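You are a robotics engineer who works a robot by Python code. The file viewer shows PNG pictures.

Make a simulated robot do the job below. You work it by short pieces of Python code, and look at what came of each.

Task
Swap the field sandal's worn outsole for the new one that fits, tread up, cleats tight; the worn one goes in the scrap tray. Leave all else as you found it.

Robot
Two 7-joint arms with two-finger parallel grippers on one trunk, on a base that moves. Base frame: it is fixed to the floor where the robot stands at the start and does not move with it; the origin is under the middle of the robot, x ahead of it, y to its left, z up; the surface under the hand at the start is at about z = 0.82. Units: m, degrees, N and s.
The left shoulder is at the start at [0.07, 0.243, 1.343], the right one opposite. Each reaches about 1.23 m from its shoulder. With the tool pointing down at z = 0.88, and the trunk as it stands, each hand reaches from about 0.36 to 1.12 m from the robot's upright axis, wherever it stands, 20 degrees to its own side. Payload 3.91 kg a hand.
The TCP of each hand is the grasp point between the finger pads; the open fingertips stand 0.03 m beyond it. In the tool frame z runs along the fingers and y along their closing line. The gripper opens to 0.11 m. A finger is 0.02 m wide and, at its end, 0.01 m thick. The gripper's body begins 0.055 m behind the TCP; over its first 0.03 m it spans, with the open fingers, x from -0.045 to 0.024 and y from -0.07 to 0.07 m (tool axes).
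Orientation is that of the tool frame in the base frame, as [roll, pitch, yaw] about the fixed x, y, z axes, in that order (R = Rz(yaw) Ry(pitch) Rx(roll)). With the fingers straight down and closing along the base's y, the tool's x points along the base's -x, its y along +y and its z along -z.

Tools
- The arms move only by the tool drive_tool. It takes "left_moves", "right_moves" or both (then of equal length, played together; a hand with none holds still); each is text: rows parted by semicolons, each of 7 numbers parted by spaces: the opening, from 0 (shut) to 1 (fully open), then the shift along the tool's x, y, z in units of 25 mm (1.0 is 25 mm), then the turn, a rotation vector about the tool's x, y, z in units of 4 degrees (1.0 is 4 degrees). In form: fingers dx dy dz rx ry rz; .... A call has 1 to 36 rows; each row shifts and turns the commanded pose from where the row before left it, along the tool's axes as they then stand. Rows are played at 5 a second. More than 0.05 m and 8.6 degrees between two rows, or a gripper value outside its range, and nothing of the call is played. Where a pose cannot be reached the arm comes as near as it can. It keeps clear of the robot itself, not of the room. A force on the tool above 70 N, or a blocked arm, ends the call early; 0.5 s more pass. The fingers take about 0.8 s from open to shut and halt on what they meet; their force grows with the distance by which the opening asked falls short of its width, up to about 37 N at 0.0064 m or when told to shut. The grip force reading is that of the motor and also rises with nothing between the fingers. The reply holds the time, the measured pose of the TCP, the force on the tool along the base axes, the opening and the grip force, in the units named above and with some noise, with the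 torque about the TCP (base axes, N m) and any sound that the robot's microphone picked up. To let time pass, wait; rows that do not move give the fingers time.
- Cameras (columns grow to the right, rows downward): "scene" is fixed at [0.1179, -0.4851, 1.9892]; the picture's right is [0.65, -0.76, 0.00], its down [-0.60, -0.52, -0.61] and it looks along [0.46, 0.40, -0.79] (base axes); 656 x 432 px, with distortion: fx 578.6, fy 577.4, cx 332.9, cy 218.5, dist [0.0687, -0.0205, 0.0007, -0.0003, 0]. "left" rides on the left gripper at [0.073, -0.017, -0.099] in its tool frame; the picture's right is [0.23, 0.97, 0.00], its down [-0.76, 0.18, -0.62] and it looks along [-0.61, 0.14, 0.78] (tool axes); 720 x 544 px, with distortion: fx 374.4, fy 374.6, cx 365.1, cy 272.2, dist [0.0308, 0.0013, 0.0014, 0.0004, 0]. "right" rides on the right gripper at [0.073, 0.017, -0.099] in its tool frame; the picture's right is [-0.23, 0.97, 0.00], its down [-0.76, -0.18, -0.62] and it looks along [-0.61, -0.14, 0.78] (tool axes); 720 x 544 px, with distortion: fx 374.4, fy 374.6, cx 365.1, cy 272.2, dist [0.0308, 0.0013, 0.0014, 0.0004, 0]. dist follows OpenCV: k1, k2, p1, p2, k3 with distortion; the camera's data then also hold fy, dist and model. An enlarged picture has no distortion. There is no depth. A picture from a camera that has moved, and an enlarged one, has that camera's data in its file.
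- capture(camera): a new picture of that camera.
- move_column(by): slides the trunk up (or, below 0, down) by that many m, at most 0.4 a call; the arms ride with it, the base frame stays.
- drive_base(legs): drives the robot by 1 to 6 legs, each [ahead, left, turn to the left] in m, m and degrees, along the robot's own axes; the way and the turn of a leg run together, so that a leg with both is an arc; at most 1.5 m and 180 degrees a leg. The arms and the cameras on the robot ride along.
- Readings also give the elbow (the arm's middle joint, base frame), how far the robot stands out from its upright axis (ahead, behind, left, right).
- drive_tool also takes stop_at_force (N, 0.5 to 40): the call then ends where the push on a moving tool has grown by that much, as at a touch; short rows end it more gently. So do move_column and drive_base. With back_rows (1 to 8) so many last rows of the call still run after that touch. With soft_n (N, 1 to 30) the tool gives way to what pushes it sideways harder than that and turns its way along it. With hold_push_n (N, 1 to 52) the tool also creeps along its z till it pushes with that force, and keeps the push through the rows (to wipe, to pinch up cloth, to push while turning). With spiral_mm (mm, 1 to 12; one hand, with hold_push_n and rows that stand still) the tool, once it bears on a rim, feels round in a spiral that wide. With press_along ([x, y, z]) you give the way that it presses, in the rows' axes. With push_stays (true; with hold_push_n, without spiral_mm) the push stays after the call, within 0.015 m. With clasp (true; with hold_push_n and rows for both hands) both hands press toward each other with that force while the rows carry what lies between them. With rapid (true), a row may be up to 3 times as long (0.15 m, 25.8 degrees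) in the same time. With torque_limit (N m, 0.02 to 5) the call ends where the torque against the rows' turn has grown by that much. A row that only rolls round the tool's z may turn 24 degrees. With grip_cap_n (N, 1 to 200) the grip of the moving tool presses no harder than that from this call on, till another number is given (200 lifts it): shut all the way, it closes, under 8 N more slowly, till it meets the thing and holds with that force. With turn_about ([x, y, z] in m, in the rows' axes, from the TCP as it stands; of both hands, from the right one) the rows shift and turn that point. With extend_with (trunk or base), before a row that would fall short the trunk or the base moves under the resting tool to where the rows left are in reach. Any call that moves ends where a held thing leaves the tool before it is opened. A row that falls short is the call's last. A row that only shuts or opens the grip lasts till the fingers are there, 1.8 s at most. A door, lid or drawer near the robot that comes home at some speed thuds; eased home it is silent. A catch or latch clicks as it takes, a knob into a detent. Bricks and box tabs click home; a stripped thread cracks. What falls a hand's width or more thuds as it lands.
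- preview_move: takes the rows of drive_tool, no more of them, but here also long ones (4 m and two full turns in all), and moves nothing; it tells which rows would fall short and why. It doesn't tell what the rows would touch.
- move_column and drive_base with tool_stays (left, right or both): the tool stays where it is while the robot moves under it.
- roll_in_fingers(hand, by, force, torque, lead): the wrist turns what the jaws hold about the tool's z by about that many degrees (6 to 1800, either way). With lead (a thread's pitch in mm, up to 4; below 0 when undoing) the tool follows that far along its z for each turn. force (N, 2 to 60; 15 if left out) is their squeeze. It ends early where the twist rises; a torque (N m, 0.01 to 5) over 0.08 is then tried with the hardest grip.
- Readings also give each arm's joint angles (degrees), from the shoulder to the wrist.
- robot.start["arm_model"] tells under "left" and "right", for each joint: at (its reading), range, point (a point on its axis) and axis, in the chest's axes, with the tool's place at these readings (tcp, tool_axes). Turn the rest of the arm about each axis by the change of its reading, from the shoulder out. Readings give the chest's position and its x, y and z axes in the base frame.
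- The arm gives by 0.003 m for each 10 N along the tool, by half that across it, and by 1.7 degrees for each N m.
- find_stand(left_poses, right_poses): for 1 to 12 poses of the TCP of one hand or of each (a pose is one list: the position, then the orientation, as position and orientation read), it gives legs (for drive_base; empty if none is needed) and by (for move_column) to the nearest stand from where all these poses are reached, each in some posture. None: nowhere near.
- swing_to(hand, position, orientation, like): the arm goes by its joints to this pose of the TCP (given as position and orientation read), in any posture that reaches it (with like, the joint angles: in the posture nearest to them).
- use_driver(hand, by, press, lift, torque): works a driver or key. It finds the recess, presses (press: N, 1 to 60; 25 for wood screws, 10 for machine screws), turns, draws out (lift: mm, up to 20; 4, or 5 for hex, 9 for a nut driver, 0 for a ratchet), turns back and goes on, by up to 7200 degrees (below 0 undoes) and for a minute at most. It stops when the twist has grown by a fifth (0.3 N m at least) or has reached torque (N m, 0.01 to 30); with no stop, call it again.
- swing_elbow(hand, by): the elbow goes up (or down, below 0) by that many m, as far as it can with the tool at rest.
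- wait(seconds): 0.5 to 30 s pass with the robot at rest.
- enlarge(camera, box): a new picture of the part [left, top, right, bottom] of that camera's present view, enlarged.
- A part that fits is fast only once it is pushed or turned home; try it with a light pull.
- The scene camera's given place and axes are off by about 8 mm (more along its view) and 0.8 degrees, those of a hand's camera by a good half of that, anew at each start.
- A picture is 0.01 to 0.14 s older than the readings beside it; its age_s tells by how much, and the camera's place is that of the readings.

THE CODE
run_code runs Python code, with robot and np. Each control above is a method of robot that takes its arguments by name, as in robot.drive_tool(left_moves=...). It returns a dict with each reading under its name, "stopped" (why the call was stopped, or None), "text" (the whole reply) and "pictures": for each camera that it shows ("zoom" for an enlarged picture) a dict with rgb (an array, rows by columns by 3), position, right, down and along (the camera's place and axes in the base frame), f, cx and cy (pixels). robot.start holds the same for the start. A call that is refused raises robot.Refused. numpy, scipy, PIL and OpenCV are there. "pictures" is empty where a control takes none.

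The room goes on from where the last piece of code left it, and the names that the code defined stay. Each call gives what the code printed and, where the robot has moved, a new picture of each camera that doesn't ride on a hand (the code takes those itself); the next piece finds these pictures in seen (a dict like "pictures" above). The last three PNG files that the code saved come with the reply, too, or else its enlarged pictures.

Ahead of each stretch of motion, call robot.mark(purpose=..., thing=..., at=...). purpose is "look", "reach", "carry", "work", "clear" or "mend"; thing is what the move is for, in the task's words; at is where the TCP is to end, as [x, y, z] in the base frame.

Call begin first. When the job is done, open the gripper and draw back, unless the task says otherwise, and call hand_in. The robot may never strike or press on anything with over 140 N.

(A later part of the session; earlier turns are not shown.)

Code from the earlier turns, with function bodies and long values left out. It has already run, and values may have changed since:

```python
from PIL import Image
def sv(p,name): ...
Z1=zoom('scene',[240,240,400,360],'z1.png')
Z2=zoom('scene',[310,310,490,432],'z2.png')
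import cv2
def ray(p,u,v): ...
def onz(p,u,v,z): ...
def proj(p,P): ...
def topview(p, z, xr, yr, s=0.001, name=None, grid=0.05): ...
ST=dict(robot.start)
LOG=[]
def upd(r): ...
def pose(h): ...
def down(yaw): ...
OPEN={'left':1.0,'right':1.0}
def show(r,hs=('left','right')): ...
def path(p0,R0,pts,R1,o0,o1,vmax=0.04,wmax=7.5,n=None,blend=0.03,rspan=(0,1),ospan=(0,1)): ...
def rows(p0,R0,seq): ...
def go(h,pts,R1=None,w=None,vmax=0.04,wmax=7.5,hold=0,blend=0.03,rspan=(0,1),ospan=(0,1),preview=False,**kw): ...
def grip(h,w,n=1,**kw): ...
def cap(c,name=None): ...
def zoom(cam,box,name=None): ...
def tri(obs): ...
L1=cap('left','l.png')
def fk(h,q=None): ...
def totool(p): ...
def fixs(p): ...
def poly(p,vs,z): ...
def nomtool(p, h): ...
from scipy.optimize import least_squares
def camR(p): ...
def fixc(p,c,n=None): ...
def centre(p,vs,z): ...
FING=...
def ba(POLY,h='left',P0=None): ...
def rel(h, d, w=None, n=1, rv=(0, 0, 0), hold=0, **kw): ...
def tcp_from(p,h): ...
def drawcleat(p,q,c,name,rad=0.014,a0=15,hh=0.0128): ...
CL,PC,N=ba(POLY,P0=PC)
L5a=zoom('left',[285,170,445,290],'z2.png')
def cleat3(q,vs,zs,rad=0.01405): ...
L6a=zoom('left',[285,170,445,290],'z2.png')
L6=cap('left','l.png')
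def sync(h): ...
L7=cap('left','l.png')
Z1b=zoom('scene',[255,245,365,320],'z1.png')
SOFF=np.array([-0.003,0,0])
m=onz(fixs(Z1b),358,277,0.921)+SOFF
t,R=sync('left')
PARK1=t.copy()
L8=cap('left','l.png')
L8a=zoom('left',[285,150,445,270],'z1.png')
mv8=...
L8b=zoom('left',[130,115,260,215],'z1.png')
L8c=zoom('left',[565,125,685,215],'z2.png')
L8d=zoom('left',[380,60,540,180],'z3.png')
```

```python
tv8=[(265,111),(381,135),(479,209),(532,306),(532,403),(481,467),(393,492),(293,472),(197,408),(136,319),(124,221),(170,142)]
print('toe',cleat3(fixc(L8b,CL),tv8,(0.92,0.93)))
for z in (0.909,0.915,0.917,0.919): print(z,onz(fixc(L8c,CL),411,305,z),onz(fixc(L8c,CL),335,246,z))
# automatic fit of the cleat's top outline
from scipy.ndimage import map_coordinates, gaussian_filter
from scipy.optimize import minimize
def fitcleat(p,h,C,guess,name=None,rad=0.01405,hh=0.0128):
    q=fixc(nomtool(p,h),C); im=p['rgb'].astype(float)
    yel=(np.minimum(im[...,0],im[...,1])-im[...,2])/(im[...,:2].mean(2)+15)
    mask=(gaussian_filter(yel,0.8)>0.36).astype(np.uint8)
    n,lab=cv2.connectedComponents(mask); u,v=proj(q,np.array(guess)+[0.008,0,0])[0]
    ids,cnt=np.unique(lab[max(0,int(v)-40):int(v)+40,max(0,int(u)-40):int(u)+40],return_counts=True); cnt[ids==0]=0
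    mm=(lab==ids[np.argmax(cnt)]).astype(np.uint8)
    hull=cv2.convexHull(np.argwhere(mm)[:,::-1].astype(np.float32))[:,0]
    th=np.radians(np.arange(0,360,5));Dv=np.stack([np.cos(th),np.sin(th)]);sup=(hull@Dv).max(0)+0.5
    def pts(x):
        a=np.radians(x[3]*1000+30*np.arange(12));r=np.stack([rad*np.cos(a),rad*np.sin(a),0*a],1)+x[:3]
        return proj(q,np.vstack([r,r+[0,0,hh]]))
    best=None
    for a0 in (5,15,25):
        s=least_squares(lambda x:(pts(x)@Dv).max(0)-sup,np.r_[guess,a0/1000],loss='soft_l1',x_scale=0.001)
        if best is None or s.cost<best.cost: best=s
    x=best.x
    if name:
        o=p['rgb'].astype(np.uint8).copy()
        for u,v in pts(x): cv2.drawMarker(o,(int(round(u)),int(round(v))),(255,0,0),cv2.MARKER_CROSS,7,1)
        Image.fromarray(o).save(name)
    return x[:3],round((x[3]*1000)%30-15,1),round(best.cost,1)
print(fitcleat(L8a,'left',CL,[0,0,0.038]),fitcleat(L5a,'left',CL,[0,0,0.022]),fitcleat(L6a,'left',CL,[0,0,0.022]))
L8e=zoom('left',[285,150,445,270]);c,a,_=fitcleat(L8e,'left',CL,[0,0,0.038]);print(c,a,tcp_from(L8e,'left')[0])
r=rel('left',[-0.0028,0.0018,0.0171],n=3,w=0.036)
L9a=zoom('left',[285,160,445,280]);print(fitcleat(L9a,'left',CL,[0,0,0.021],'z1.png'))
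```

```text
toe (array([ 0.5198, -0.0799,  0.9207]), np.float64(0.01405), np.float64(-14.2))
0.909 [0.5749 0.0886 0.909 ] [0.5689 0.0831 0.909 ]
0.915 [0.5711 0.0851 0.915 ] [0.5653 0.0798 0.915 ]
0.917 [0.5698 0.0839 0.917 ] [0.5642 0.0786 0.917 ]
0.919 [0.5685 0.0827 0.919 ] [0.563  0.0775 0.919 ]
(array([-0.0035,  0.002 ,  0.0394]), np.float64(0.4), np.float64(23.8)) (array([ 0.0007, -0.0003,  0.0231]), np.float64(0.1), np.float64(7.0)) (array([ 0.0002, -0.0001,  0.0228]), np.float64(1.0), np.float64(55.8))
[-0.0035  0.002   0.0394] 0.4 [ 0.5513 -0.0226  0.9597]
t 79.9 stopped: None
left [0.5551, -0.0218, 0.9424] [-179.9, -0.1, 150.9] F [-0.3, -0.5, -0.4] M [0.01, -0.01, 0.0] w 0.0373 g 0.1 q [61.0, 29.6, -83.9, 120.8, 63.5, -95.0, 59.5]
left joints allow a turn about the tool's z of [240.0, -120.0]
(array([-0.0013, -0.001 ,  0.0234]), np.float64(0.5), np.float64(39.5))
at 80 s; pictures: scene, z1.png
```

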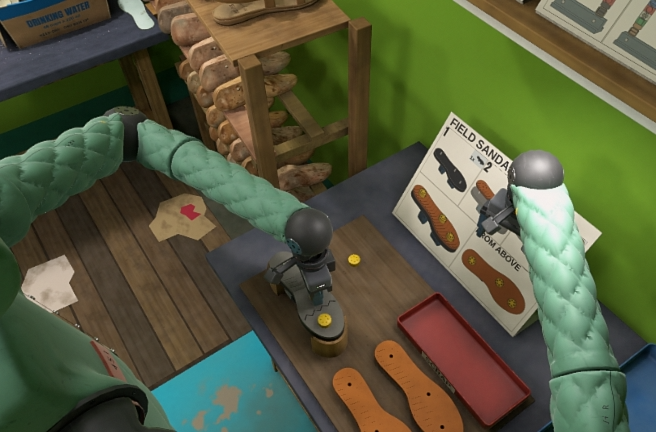

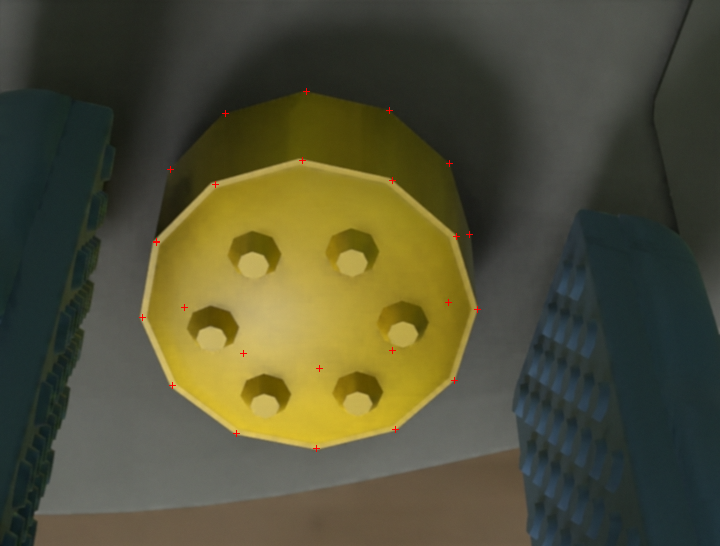

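```python
def close(h,d=(0,0,0),w=0.032,**kw):
    d=np.array(d)/0.025
    r=upd(robot.drive_tool(**{h+'_moves':'%.4f %.4f %.4f %.4f 0 0 0; 0 0 0 0 0 0 0'%(w/0.11,*d)},**kw));OPEN[h]=0;show(r,(h,));return r
robot.mark(purpose='work',thing='middle cleat',at=[0.555,-0.0225,0.952])
r=close('left',[-0.0006,-0.001,0.001])
r=upd(robot.roll_in_fingers(hand='left',by=-1500,force=25,torque=1.0,lead=-1.5));show(r,('left',))
L10a=zoom('left',[285,160,445,280],'z2.png');print(tcp_from(L10a,'left')[0],ST['left_elbow'])
Z1b=zoom('scene',[240,240,400,360],'z1.png')
```

```text
t 80.9 stopped: None
left [0.5555, -0.0233, 0.9436] [-179.9, -0.1, 150.9] F [-2.0, 0.6, 1.2] M [0.11, 0.05, -0.01] w 0.0264 g 21.5 q [61.0, 29.4, -83.9, 120.7, 63.5, -95.0, 59.6]
left joints allow a turn about the tool's z of [240.0, -120.0]
t 133.7 stopped: it has come off its thread and is still held
left [0.5563, -0.0256, 0.9534] [179.2, -0.6, -107.3] F [-0.3, -0.4, 0.5] M [-0.02, -0.01, -0.01] w 0.0264 g 22.3 q [41.6, 23.7, -62.1, 120.4, 52.6, -112.4, 150.5]
fingers rolled -1180.0
strokes 8
[ 0.556  -0.0232  0.9537] [0.4224, 0.4293, 0.9804]
at 134 s; pictures: scene, z2.png, z1.png
```

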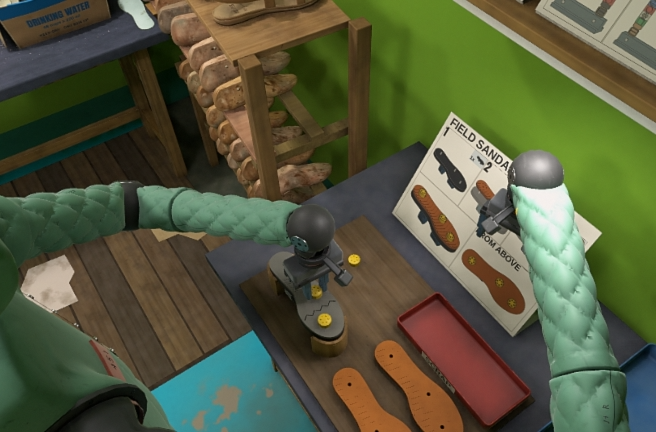

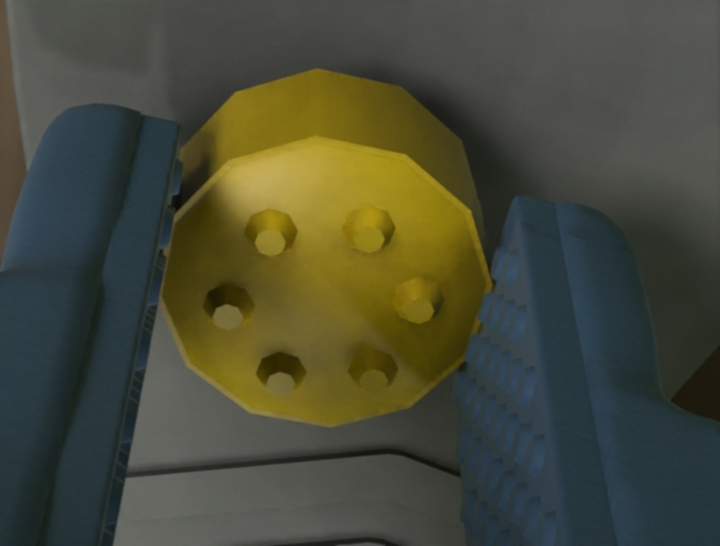

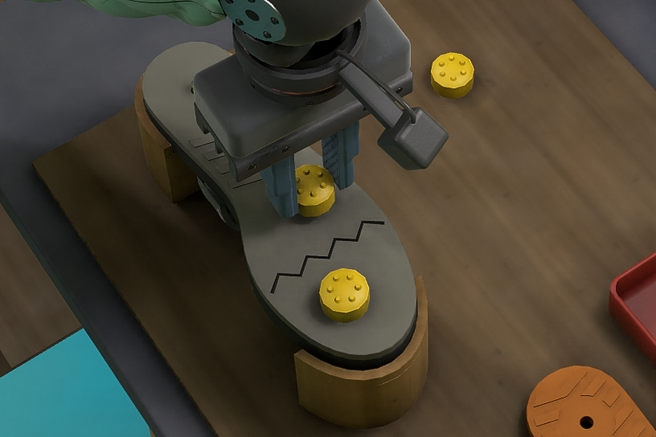

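```python
print(fitcleat(L10a,'left',CL,[0,0,0.022]))
t,R=sync('left')
robot.mark(purpose='carry',thing='middle cleat',at=[0.70,-0.065,0.865])
r=go('left',[[t[0],t[1],0.987],[0.70,-0.065,0.975],[0.70,-0.065,0.871]],down(180),rspan=(0.08,0.9),blend=0.02)
r=rel('left',[0,0,0.012],n=7,stop_at_force=3)
t,R=sync('left');PARK2=t.copy();print(PARK2)
assert r['stopped'] and abs(t[2]-0.865)<0.003
robot.mark(purpose='clear',thing='middle cleat',at=[0.70,-0.065,0.9])
r=grip('left',0.04)
m=np.array([0.5198,-0.0799])
robot.mark(purpose='reach',thing='toe cleat',at=[m[0],m[1],0.942])
r=go('left',[[0.697,-0.065,0.985],[m[0],m[1],0.985],[m[0],m[1],0.96]],down(151),rspan=(0.1,0.95),blend=0.05,vmax=0.035,hold=1)
L11=cap('left','l.png')
L11a=zoom('left',[285,150,445,270]);print(fitcleat(L11a,'left',CL,[0,0,0.038],'z1.png'),tcp_from(L11a,'left')[0])
```

```text
(array([ 0.0005, -0.0002,  0.0246]), np.float64(0.2), np.float64(46.6))
t 137.3 stopped: None
left [0.7014, -0.0652, 0.87] [-179.8, 0.1, -179.9] F [-0.7, -0.2, 0.3] M [0.02, -0.01, 0.0] w 0.0264 g 21.8 q [60.6, 21.7, -83.5, 97.2, 61.8, -88.2, 74.4]
left joints allow a turn about the tool's z of [250.0, -130.0]
t 138.7 stopped: stopped in row 4 (left hand): the force on the tool changed by as much as was asked; the commanded pose now lies on the row's line, as far along as the tool got
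left [0.7006, -0.0647, 0.8666] [-179.8, 0.1, -179.9] F [0.0, -0.1, -0.1] M [-0.02, -0.04, 0.0] w 0.0264 g 22.0 q [60.4, 21.7, -83.5, 97.0, 61.6, -88.0, 74.2]
left joints allow a turn about the tool's z of [250.0, -130.0]
stopped in row 4 (left hand) the force on the tool changed by as much as was asked; the commanded pose now lies on the row's line, as far along as the tool got
[ 0.7007 -0.0641  0.8668]
t 139.2 stopped: None
left [0.7013, -0.0655, 0.8657] [-179.9, 0.0, -179.9] F [0.7, -0.4, 0.2] M [-0.01, 0.0, 0.01] w 0.0403 g 0.0 q [60.3, 21.6, -83.5, 96.9, 61.6, -88.0, 74.2]
left_mean force [0.22, -0.05, 0.21]
right_mean force [-0.23, 0.13, 0.05]
left joints allow a turn about the tool's z of [250.0, -130.0]
t 142.0 stopped: None
left [0.5177, -0.0798, 0.9615] [179.8, 0.1, 150.9] F [0.4, -0.2, -0.2] M [-0.01, -0.02, 0.01] w 0.0403 g 0.0 q [63.2, 23.1, -86.8, 121.6, 64.3, -96.4, 67.3]
left joints allow a turn about the tool's z of [250.0, -120.0]
(array([-0.003 ,  0.0001,  0.0406]), np.float64(-0.0), np.float64(13.2)) [ 0.5174 -0.0784  0.9605]
at 142 s; pictures: scene, l.png, z1.png
```

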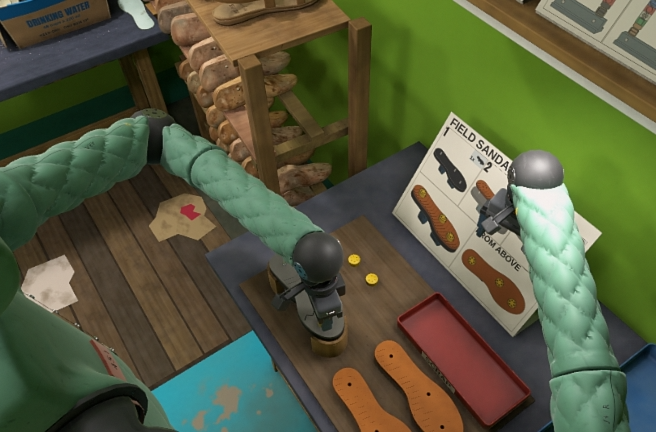

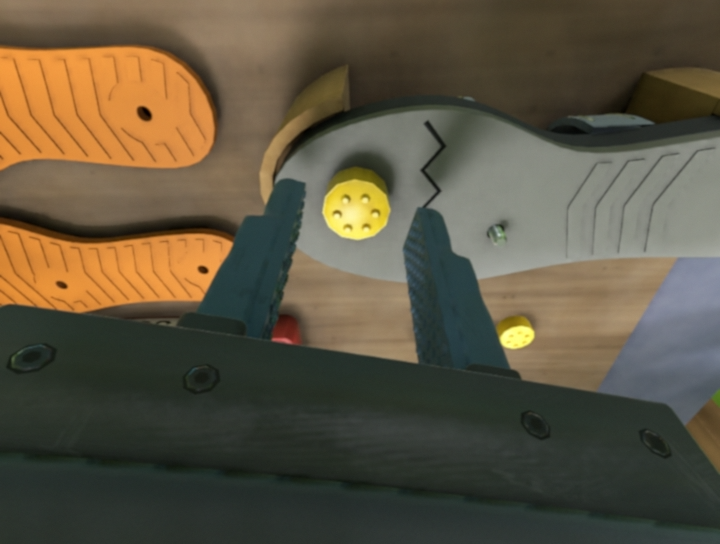

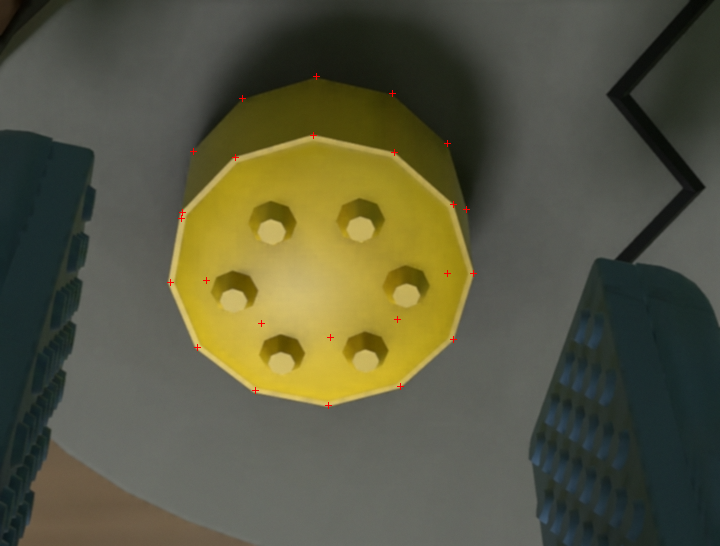

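```python
L11b=zoom('left',[20,200,240,340],'z3.png')
L11c=zoom('left',[440,190,560,280])
r=rel('left',[-0.0028,0.0,0.0185],n=3,w=0.036)
L12a=zoom('left',[285,160,445,280]);c,a,_=fitcleat(L12a,'left',CL,[0,0,0.021]);print(c,a,_)
assert np.linalg.norm(c[:2])<0.003 and 0.018<c[2]<0.026
robot.mark(purpose='work',thing='toe cleat',at=[0.52,-0.08,0.952])
r=close('left',[c[0]+0.0003,c[1],c[2]-0.0215])
r=upd(robot.roll_in_fingers(hand='left',by=-1500,force=25,torque=1.0,lead=-1.5));show(r,('left',))
L13a=zoom('left',[285,160,445,280],'z2.png');print(tcp_from(L13a,'left')[0],ST['left_elbow'])
Z1b=zoom('scene',[240,240,400,360],'z1.png')
```

```text
t 143.1 stopped: None
left [0.5221, -0.0815, 0.9437] [179.8, 0.0, 150.9] F [-0.1, -0.8, -0.6] M [-0.04, 0.02, -0.01] w 0.0376 g 0.1 q [62.3, 23.0, -87.6, 120.2, 62.9, -95.3, 66.3]
left joints allow a turn about the tool's z of [250.0, -120.0]
[ 0.0007 -0.      0.0223] 0.2 49.1
t 144.0 stopped: None
left [0.52, -0.0814, 0.9421] [179.9, 0.2, 151.0] F [1.0, -2.3, 0.6] M [-0.05, -0.08, -0.03] w 0.0265 g 21.8 q [62.6, 23.1, -88.1, 120.3, 62.8, -94.8, 66.6]
left joints allow a turn about the tool's z of [250.0, -120.0]
t 203.4 stopped: it has come off its thread and is still held
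left [0.5229, -0.082, 0.9539] [180.0, -0.1, -108.4] F [0.1, -0.5, -0.6] M [0.02, -0.03, 0.0] w 0.0265 g 21.5 q [45.5, 19.9, -69.9, 120.6, 52.9, -110.4, 157.6]
fingers rolled -1180.0
strokes 8
[ 0.5212 -0.08    0.9528] [0.4477, 0.3911, 0.9913]
at 203 s; pictures: scene, z3.png, z2.png, z1.png
```

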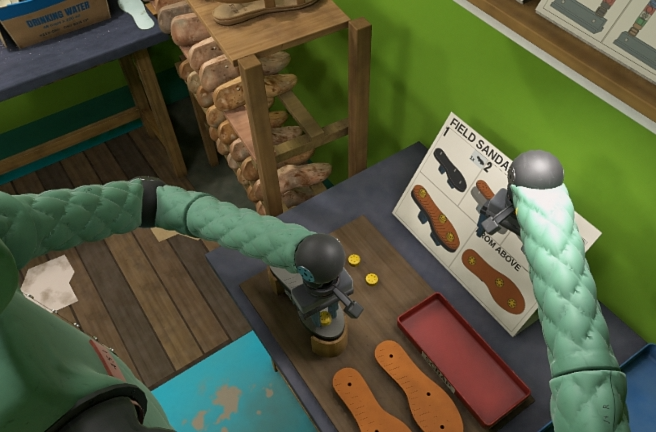

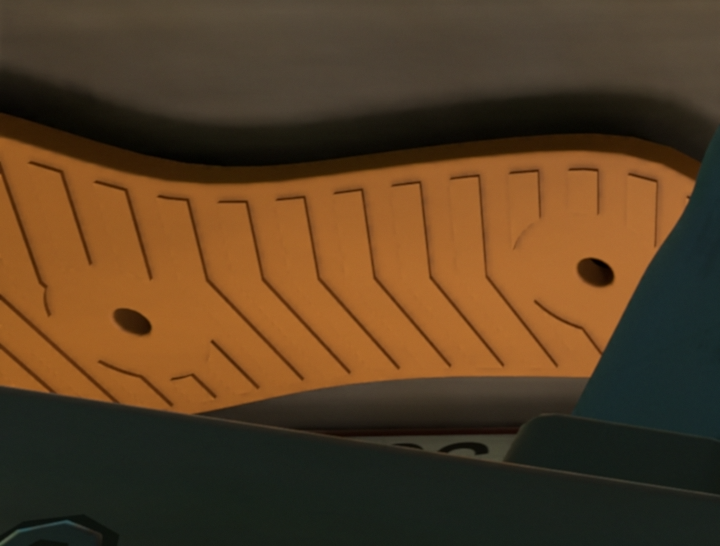

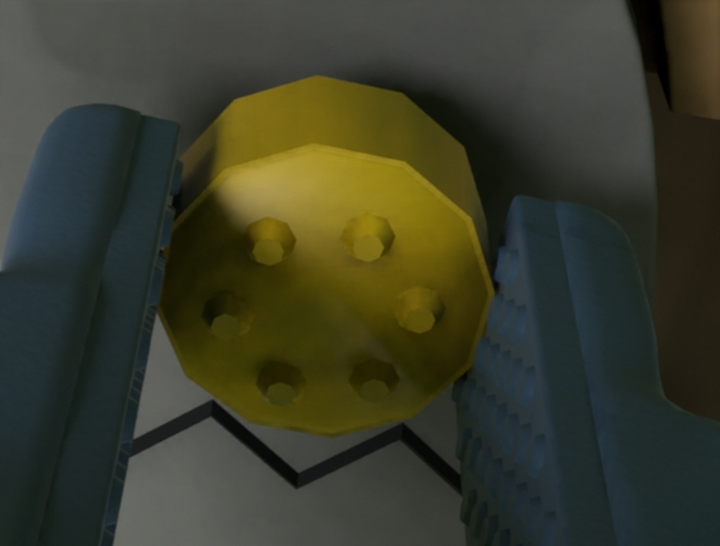

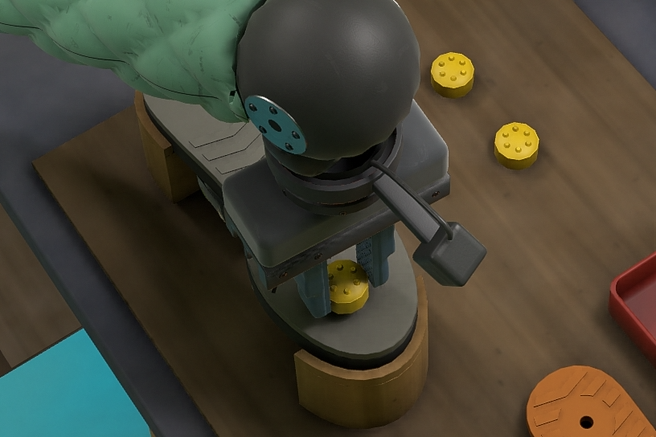

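```python
print(fitcleat(L13a,'left',CL,[0,0,0.022]))
RF1=zoom('right',[150,205,270,295],'z1.png')
RF2=zoom('right',[470,150,590,240],'z2.png')
a=topview(fixc(L8,CL),0.9085,(0.47,0.63),(-0.14,0.13),0.00025,'t.png',grid=0.02)
print([l['right_gripper_width'] for l in LOG])
```

```text
(array([ 0.0011, -0.0002,  0.0221]), np.float64(-0.1), np.float64(40.3))
[0.1101, 0.1101, 0.1101, 0.1101, 0.1101, 0.1101, 0.1101, 0.1101, 0.1101, 0.1101, 0.1101, 0.1101, 0.1101, 0.1101, 0.1101, 0.1101, 0.1101, 0.1101, 0.1101, 0.1101, 0.1101]
at 203 s; pictures: z1.png, z2.png, t.png
```

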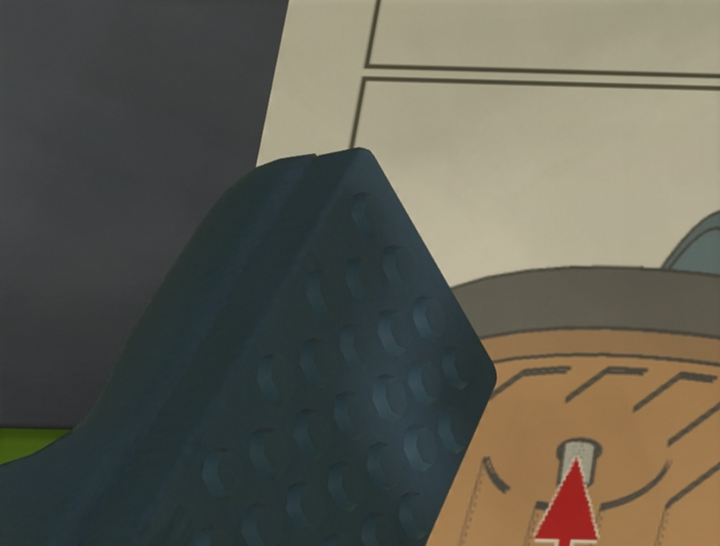

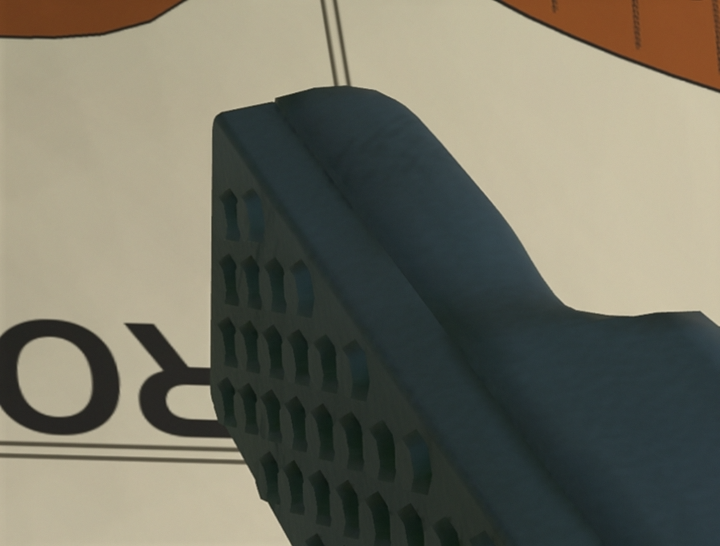

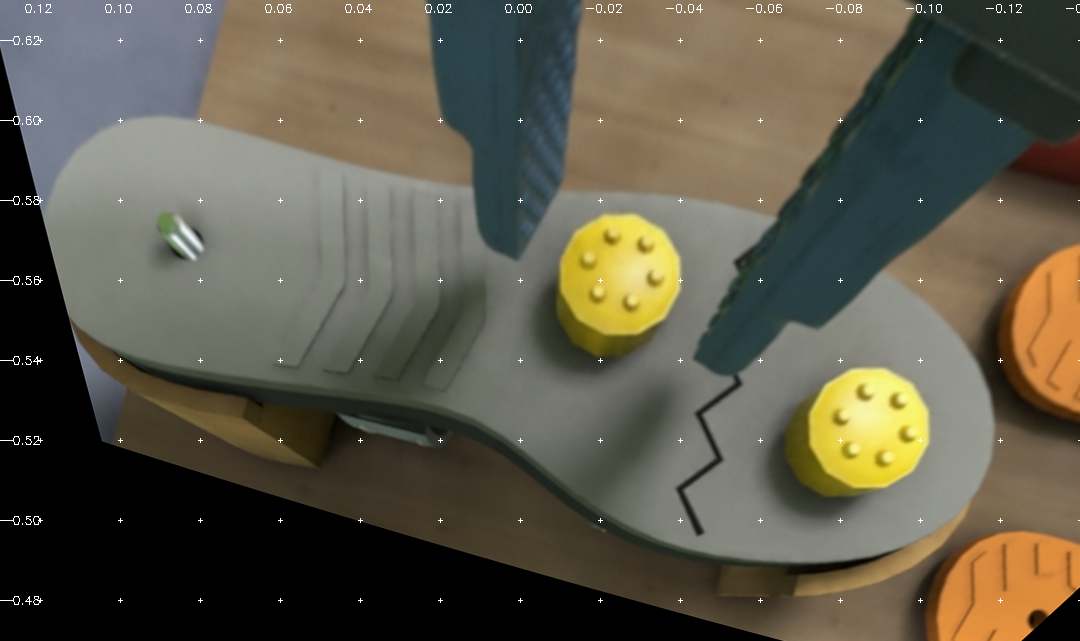

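```python
FING['right']=[(RF1,0.1101,[(368,146,1,-1),(498,376,-1,-1)]),(RF2,0.1101,[(213,115,1,1),(211,404,-1,1)])]
for p,w,obs in FING['right']:
    print([onz(nomtool(p,'right'),u,v,0.03) for u,v,_,_ in obs])
print(totool(RF1)['right'],totool(RF1)['along'],totool(RF1)['position'])
def go2(L,Rr,n,hold=0,preview=False,**kw):
    T={}
    for h,a in (('left',L),('right',Rr)):
        p0,R0=pose(h);a=dict(a);w=a.pop('w',None);o1=OPEN[h] if w is None else w/0.11
        R1=a.pop('R',None);R1=R0 if R1 is None else R1
        pre=a.pop('pre',0);post=a.pop('post',0)
        seq=[(p0,R0,OPEN[h])]*pre+path(p0,R0,a.pop('pts'),R1,OPEN[h],o1,n=n-pre-post,**a);seq+=[seq[-1]]*(hold+post)
        T[h+'_moves']=rows(p0,R0,seq);T[h]=o1
    o={h:T.pop(h) for h in ('left','right')}
    if preview:
        r=robot.preview_move(**T);print(r['text']);return r
    r=upd(robot.drive_tool(**T,**kw));OPEN.update(o);show(r);return r
t,R=sync('left');TOE_OFF=t.copy();sync('right')
A=dict(pts=[[t[0],t[1],0.99],[0.50,0.27,0.995]],blend=0.02,post=6)
B=dict(pts=[[0.60,-0.08,1.04],[0.558,0.03,1.01],[0.558,0.03,0.975]],R=down(82),w=0.07,blend=0.05,rspan=(0.04,0.97))
r=go2(A,B,22,hold=1,preview=True)
assert 'every row is in reach' in r['text']
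robot.mark(purpose='reach',thing='worn outsole',at=[0.558,0.03,0.936])
r=go2(A,B,22,hold=1);print(r['left_elbow'],r['right_elbow'])
R1=cap('right','r.png')
Zc=zoom('scene',[380,100,620,350],'z.png')
Z1c=zoom('scene',[240,240,400,360],'z1.png')
```

```text
[array([ 0.0083, -0.0613,  0.03  ]), array([-0.0114, -0.0614,  0.03  ])]
[array([0.0076, 0.0535, 0.03  ]), array([-0.0125,  0.0533,  0.03  ])]
[-0.2275  0.9738 -0.0018] [-0.6076 -0.1405  0.7817] [ 0.074   0.0154 -0.0979]
every row is in reach
t 208.8 stopped: None
left [0.4979, 0.2691, 0.9927] [180.0, -0.2, -108.4] F [-0.6, -0.2, -0.6] M [0.01, 0.01, 0.0] w 0.0265 g 22.0 q [44.2, 64.1, -62.0, 137.3, 66.6, -93.5, 139.1]
right [0.5578, 0.0296, 0.9771] [179.9, 0.1, 82.1] F [-0.5, -0.6, 0.4] M [-0.01, -0.02, 0.01] w 0.0691 g 0.0 q [60.6, 28.5, -80.4, 121.3, -115.3, 98.6, 6.5]
left joints allow a turn about the tool's z of [310.0, -30.0]
right joints allow a turn about the tool's z of [170.0, -180.0]
[0.2675, 0.7133, 1.1693] [0.5025, -0.4684, 1.1131]
at 209 s; pictures: scene, r.png, z.png, z1.png
```

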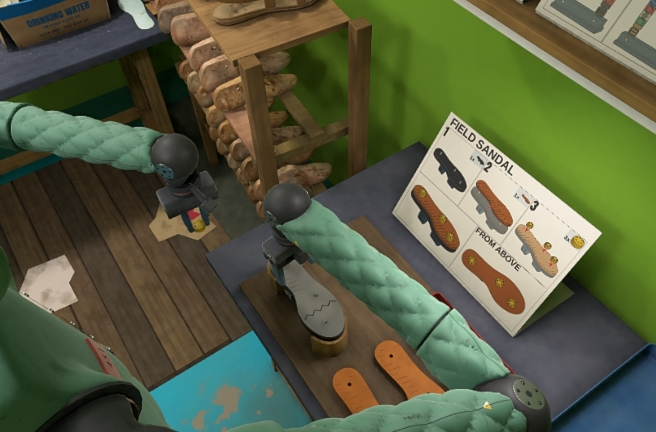

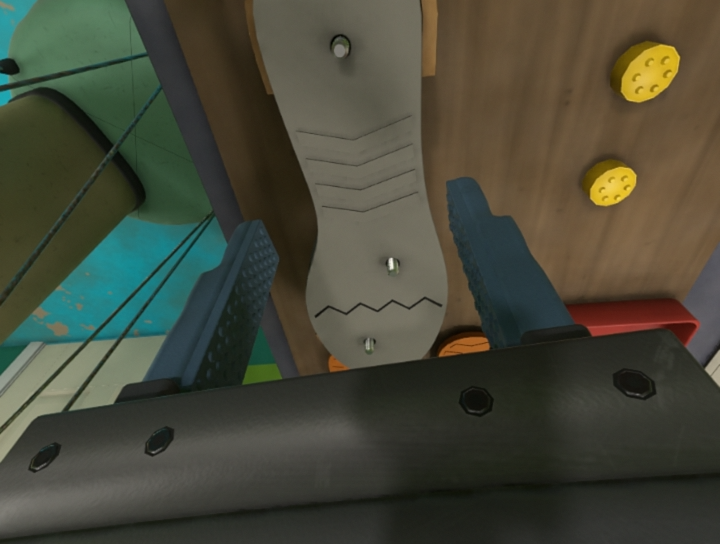

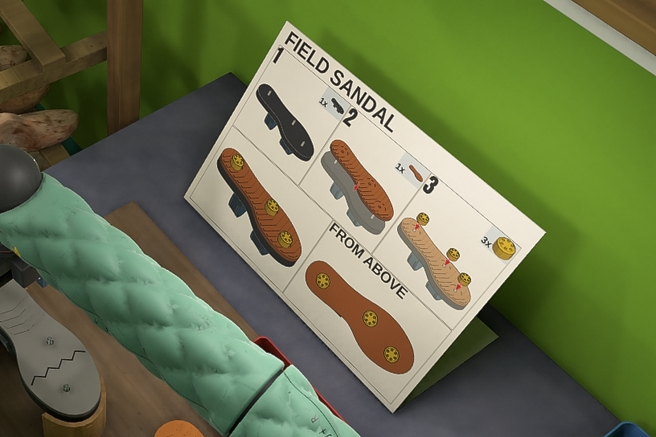

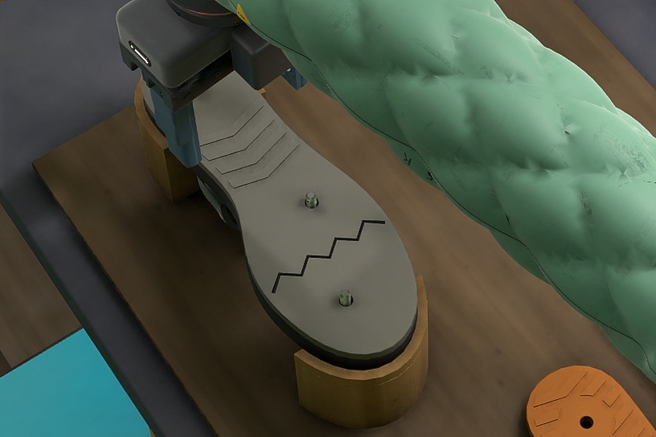

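```python
def mosaic(ps,name,cols=2):
    ims=[p['rgb'].astype(np.uint8) for p in ps];H=max(i.shape[0] for i in ims);W=max(i.shape[1] for i in ims)
    o=np.zeros((H*((len(ims)+cols-1)//cols),W*cols,3),np.uint8)
    for k,i in enumerate(ims): o[(k//cols)*H:(k//cols)*H+i.shape[0],(k%cols)*W:(k%cols)*W+i.shape[1]]=i
    Image.fromarray(o).save(name);print(H,W)
def zat(cam,u,v,name=None,s=60): 
    u=np.clip(u,s,(656 if cam=='scene' else 720)-s);v=np.clip(v,0.75*s,(432 if cam=='scene' else 544)-0.75*s)
    return zoom(cam,[u-s,v-0.75*s,u+s,v+0.75*s],name)
RF3=zat('right',265,245,'z1.png');RF4=zat('right',450,205,'z2.png')
R1h=zat('right',340,48,'z3.png');R1m=zat('right',392,265);R1t=zat('right',370,340)
```

```text
at 209 s; pictures: z1.png, z2.png, z3.png
```

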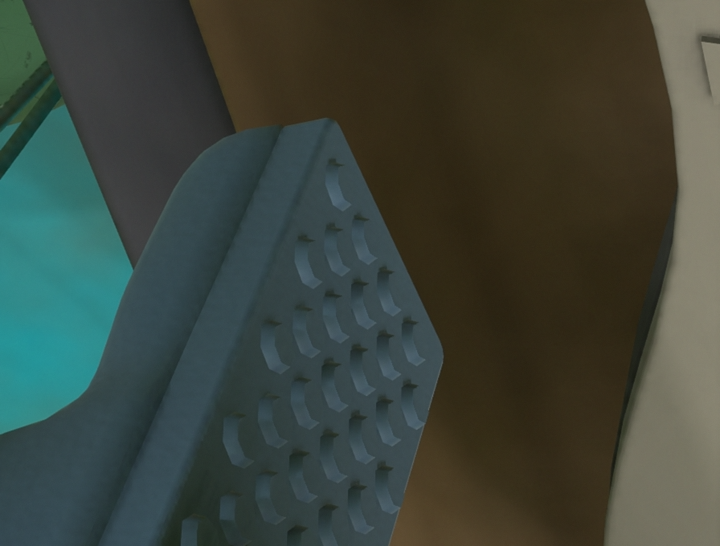

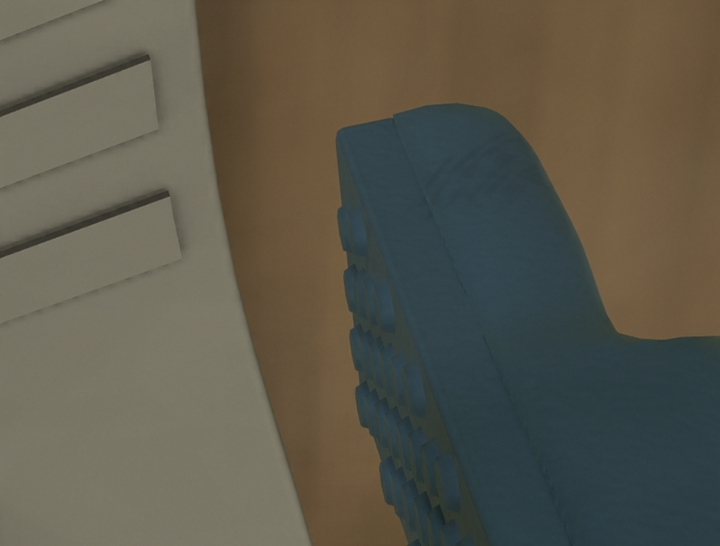

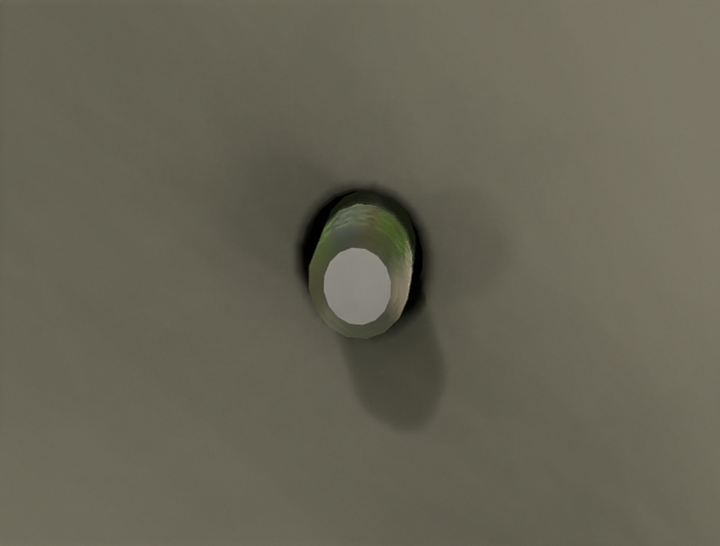

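```python
sv(R1m,'z1.png');sv(R1t,'z2.png');Z1d=zoom('scene',[262,270,372,345],'z3.png')
```

```text
at 209 s; pictures: z1.png, z2.png, z3.png
```

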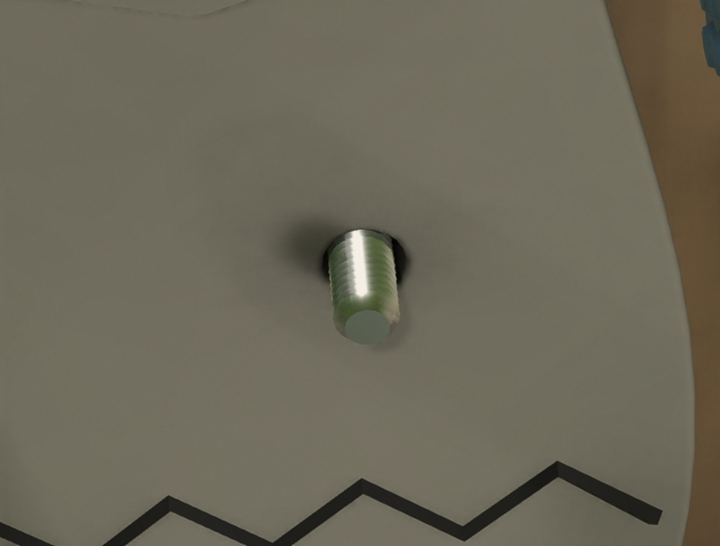

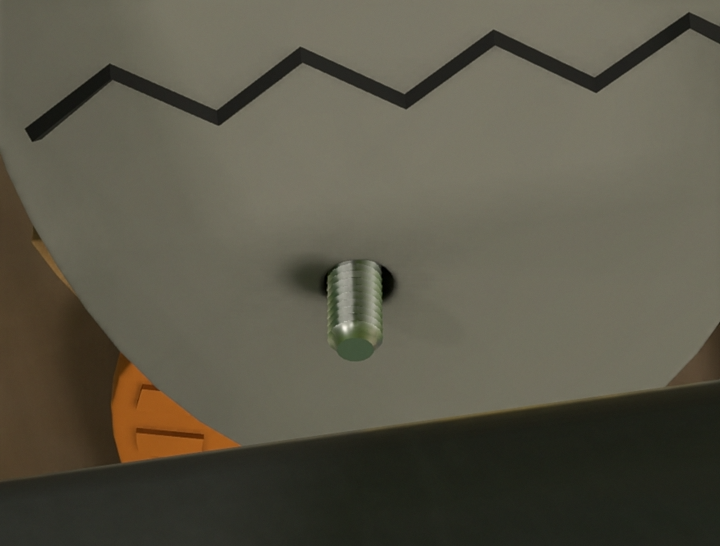

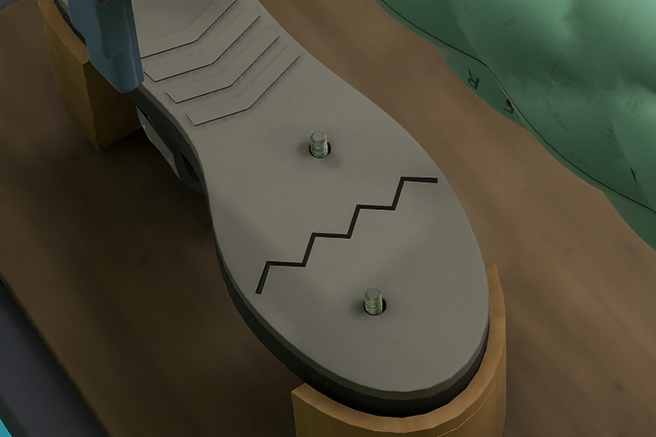

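```python
FING['right']+= [(RF3,0.0691,[(335,117,1,-1),(444,355,-1,-1)]),(RF4,0.0691,[(335,130,1,1)])]
for p,w,obs in FING['right']:
    print([onz(nomtool(p,'right'),u,v,0.03) for u,v,_,_ in obs])
STUD=np.array([[0.5690,0.0831],[0.5545,-0.0225],[0.5198,-0.0799]])
print(np.linalg.norm(STUD-np.roll(STUD,1,0),axis=1))
holes=[(R1h,361,258),(R1m,364,260),(R1t,358.5,283)];tips=[(R1h,357,286),(R1m,367,327),(R1t,355,349)]
def r2(a): return np.array([[np.cos(a),-np.sin(a)],[np.sin(a),np.cos(a)]])
def baR(views):
    def f(x):
        c=x[:6];g=x[6];zs,zt=x[7:9];S=(STUD-STUD[1])@r2(x[9]).T+STUD[1]+x[10:12]+x[12:18].reshape(3,2);N=x[18:].reshape(-1,6)
        res=[c[:3]/0.003,c[3:]/np.radians(0.35),[(g-0.0012)/0.0005],x[12:18]/0.0004,x[10:12]/0.002,[(zs-0.9085)/0.002],(N[:,:3]/0.0004).ravel(),(N[:,3:]/np.radians(0.12)).ravel()]
        for p,w,obs in FING['right']:
            q=fixc(nomtool(p,'right'),c)
            for u,v,sx,sy in obs: res.append((onz(q,u,v,0.03)-[sx*0.01,sy*(w/2+g),0.03])[:2]/0.0002)
        for i,(H,T) in enumerate(views):
            for k,(p,u,v) in enumerate(H): res.append((onz(fixc(p,c,N[i]),u,v,zs)[:2]-S[k])/0.0005)
            for k,(p,u,v) in enumerate(T): res.append((onz(fixc(p,c,N[i]),u,v,zt)[:2]-S[k])/0.00015)
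        return np.concatenate(res)
    s=least_squares(f,np.r_[np.zeros(6),0.001,0.909,0.918,np.zeros(9+6*len(views))],x_scale=0.001,jac='3-point');x=s.x
    sd=np.sqrt(np.diag(np.linalg.pinv(s.jac.T@s.jac)))
    print(s.cost,x[:3],np.degrees(x[3:6]),'g',x[6],'z',x[7:9],sd[7:9],np.degrees(x[9]),x[10:12],x[12:18]);return x[:6]
CR=baR([(holes,tips)])
t,R=tcp_from(R1h,'right');print(t,R.as_euler('xyz',degrees=True))
# thickness of the worn outsole: top edge and bottom edge in the left picture
q=fixc(L8d,CL)
for top,bot in [((300,233),(300,209)),((500,212),(500,190))]:
    T=onz(q,*top,0.9085);n=np.array([0.99,-0.14,0]);o,d=ray(q,*bot);print('thick',0.9085-(o+d*((T-o)@n)/(d@n))[2])
q=fixc(L11b,CL)
for top,bot in [((300,180),(300,161)),((550,151),(550,134))]:
    T=onz(q,*top,0.835);n=np.array([0.99,-0.14,0]);o,d=ray(q,*bot);print('new thick',0.835-(o+d*((T-o)@n)/(d@n))[2])
for z in (0.832,0.835,0.838):
    a,b=onz(q,596,272,z),onz(q,132,321,z);print(a,b,np.linalg.norm(a-b))
topview(fixc(R1,CR),0.9085,(0.47,0.63),(-0.14,0.13),0.00025,'t.png',grid=0.02);
```

```text
[array([ 0.0083, -0.0613,  0.03  ]), array([-0.0114, -0.0614,  0.03  ])]
[array([0.0076, 0.0535, 0.03  ]), array([-0.0125,  0.0533,  0.03  ])]
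[array([ 0.0082, -0.0403,  0.03  ]), array([-0.0117, -0.0404,  0.03  ])]
[array([0.0078, 0.0323, 0.03  ])]
[0.1703 0.1066 0.0671]
7.718849744150564 [ 0.0031 -0.0035  0.0004] [-0.3634  0.1523 -0.2997] g 0.0013766045962364008 z [0.908  0.9174] [0.001  0.0009] 0.23587866742582353 [ 0.0012 -0.0007] [-0.0001  0.      0.0002 -0.0002 -0.0001  0.0002]
[0.5563 0.0299 0.9772] [179.9713  -0.07    82.1734]
thick 0.0066937276236836984
thick 0.006002795595260735
new thick 0.008238286884115431
new thick 0.007216400695333802
[ 0.5833 -0.2214  0.832 ] [ 0.5664 -0.3322  0.832 ] 0.1120440471862903
[ 0.5815 -0.2193  0.835 ] [ 0.5648 -0.3285  0.835 ] 0.11055645635304212
[ 0.5797 -0.2171  0.838 ] [ 0.5632 -0.3249  0.838 ] 0.10906886551979396
at 209 s; pictures: t.png
```

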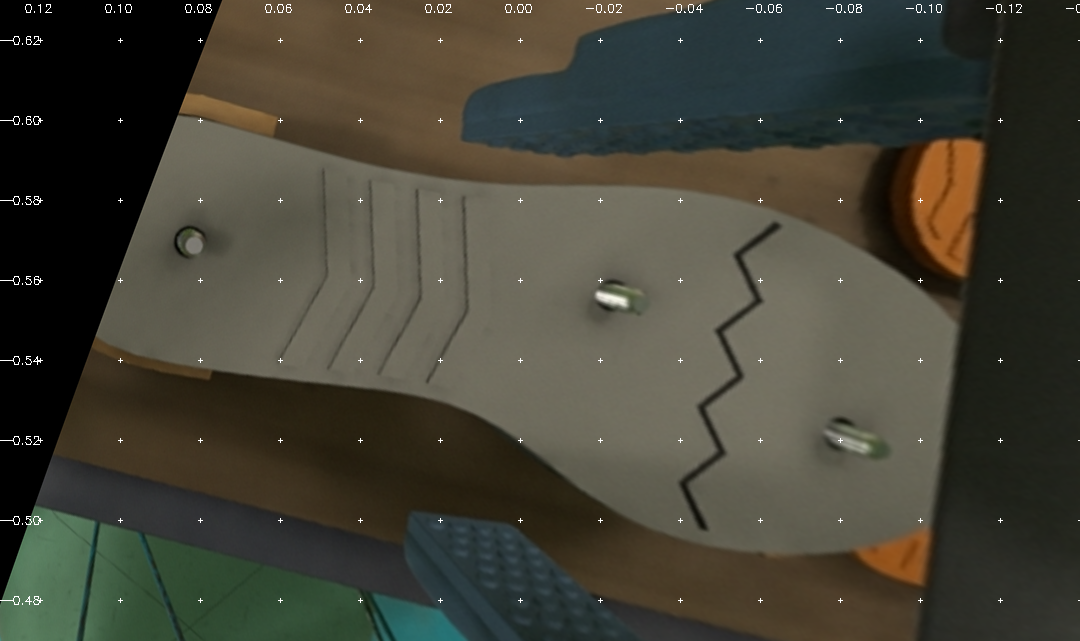

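```python
for z in (0.835,0.84,0.845):
    H=np.array([onz(fixs(Z2),u,v,z) for (u,v) in [(296.5,167),(430,302),(478,418)]]);print(z,H+SOFF,np.linalg.norm(H-np.roll(H,1,0),axis=1))
print(tri([(fixs(Z2),296.5,167),(fixc(L11b,CL),596,272)]),tri([(fixs(Z2),430,302),(fixc(L11b,CL),132,321)]))
print(tri([(fixc(L8,CL),104,250),(fixc(L11b,CL),596,272)]))
R1w=zoom('right',[280,110,450,238])
q=fixc(nomtool(R1w,'right'),CR)
topview(q,0.9772-0.908,(-0.02,0.02),(-0.04,0.04),0.0001,'t.png',grid=0.01);
```

```text
0.835 [[ 0.5799 -0.2141  0.835 ]
 [ 0.5647 -0.321   0.835 ]
 [ 0.5288 -0.3787  0.835 ]] [0.1723 0.108  0.0679]
0.84 [[ 0.5779 -0.2153  0.84  ]
 [ 0.5627 -0.3217  0.84  ]
 [ 0.527  -0.3791  0.84  ]] [0.1716 0.1075 0.0676]
0.845 [[ 0.5759 -0.2165  0.845 ]
 [ 0.5608 -0.3225  0.845 ]
 [ 0.5252 -0.3796  0.845 ]] [0.1708 0.107  0.0673]
(array([ 0.5797, -0.2156,  0.8401]), [0.0011, 0.0011]) (array([ 0.5636, -0.3221,  0.8408]), [0.0017, 0.0017])
(array([ 0.5751, -0.2116,  0.8452]), [0.0003, 0.0003])
at 209 s; pictures: t.png
```

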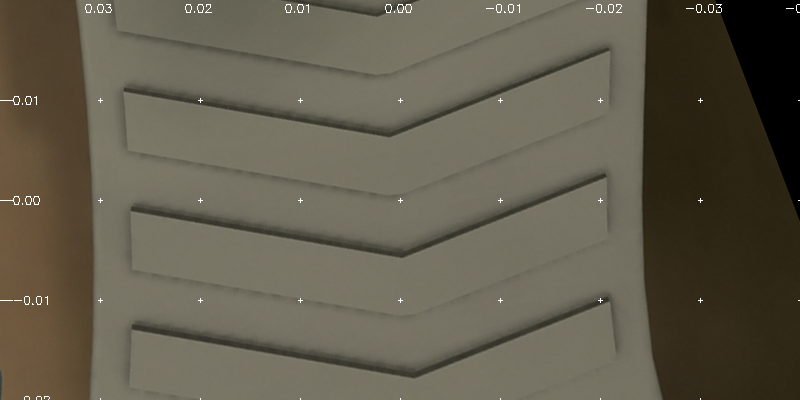

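```python
robot.mark(purpose='reach',thing='worn outsole',at=[0.5595,0.03,0.935])
r=rel('right',[0,0.0028,0.042],n=5,rv=(0,0,1.1),hold=1)
R2=cap('right','r.png');t,R=tcp_from(R2,'right');print(t)
SW=np.array([onz(fixc(p,CR),u,v,0.9174) for p,u,v in tips]);print(SW)
uv=proj(fixc(R2,CR),SW);print(uv)
R2h=zat('right',*uv[0],'z1.png');R2m=zat('right',*uv[1],'z2.png')
```

```text
t 210.2 stopped: None
right [0.5592, 0.0298, 0.9343] [179.9, 0.2, 81.1] F [0.5, 0.9, 0.0] M [0.03, -0.01, 0.05] w 0.0691 g 0.0 q [58.5, 28.5, -82.3, 118.9, -118.5, 96.1, 5.8]
right joints allow a turn about the tool's z of [180.0, -190.0]
[0.5612 0.0306 0.9356]
[[ 0.5698  0.0825  0.9174]
 [ 0.556  -0.0234  0.9174]
 [ 0.5213 -0.0804  0.9174]]
[[313.1126  86.8569]
 [390.3949 334.9597]
 [365.3927 413.6124]]
at 210 s; pictures: scene, r.png, z1.png, z2.png
```

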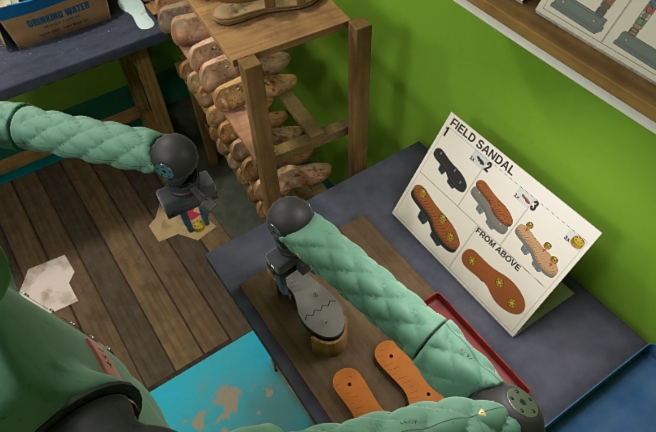

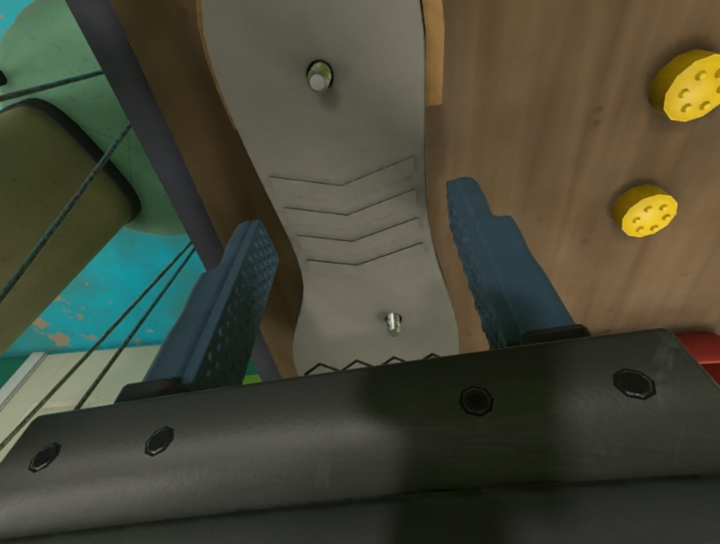

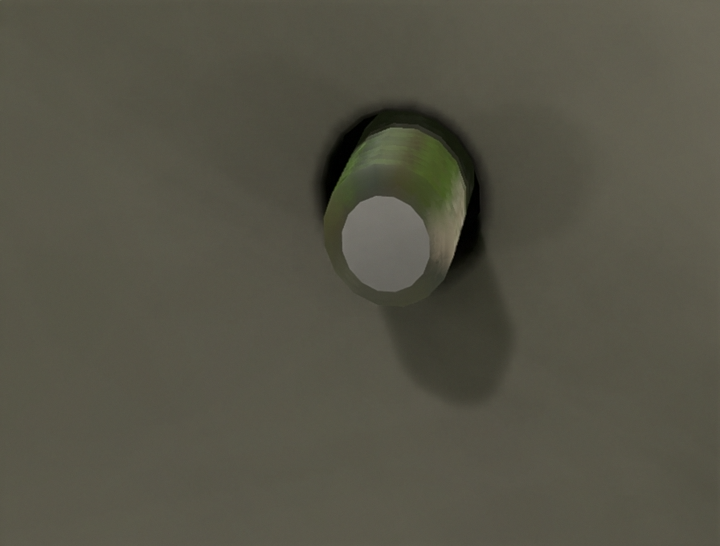

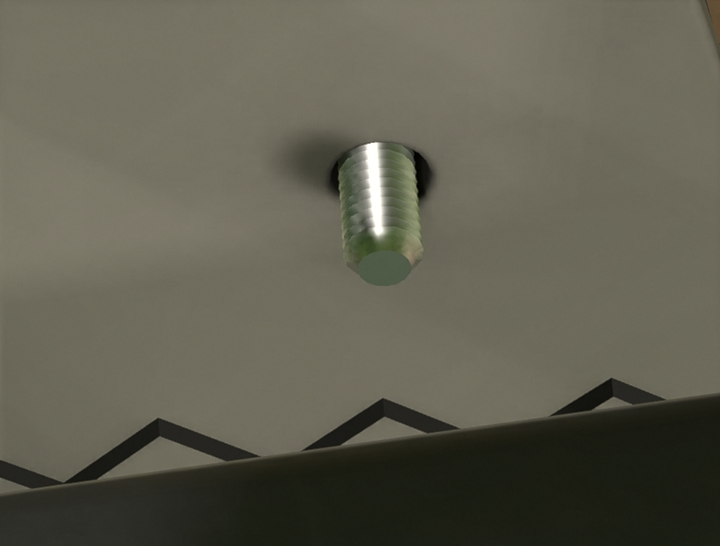

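```python
def pair(h,C,a,b,D=0.1066):
    qa,qb=fixc(nomtool(a[0],h),C),fixc(nomtool(b[0],h),C)
    d=[np.linalg.norm(onz(qa,*a[1:],z)-onz(qb,*b[1:],z)) for z in (0.02,0.05)]
    z=0.02+(D-d[0])/(d[1]-d[0])*0.03
    return np.array([onz(qa,*a[1:],z),onz(qb,*b[1:],z)])
holes2=[(R2h,401,191),(R2m,382,177)];tips2=[(R2h,385.5,243.5),(R2m,385,268.5)]
print(pair('right',CR,*holes2),pair('right',CR,*tips2))
print(pair('right',CR,*holes[:2]),pair('right',CR,*tips[:2]))
R2w=zoom('right',[250,150,470,315])
q=fixc(nomtool(R2w,'right'),CR)
topview(q,0.027,(-0.02,0.02),(-0.04,0.04),0.0001,'t.png',grid=0.01);
Z1d=zoom('scene',[240,250,350,325],'z3.png')
```

```text
[[ 0.054   0.0021  0.0264]
 [-0.0525  0.0054  0.0264]] [[ 0.0536  0.0021  0.0174]
 [-0.0529  0.005   0.0174]]
[[ 0.0541  0.006   0.0689]
 [-0.0525  0.0073  0.0689]] [[ 0.0539  0.0062  0.0594]
 [-0.0527  0.007   0.0594]]
at 210 s; pictures: t.png, z3.png
```

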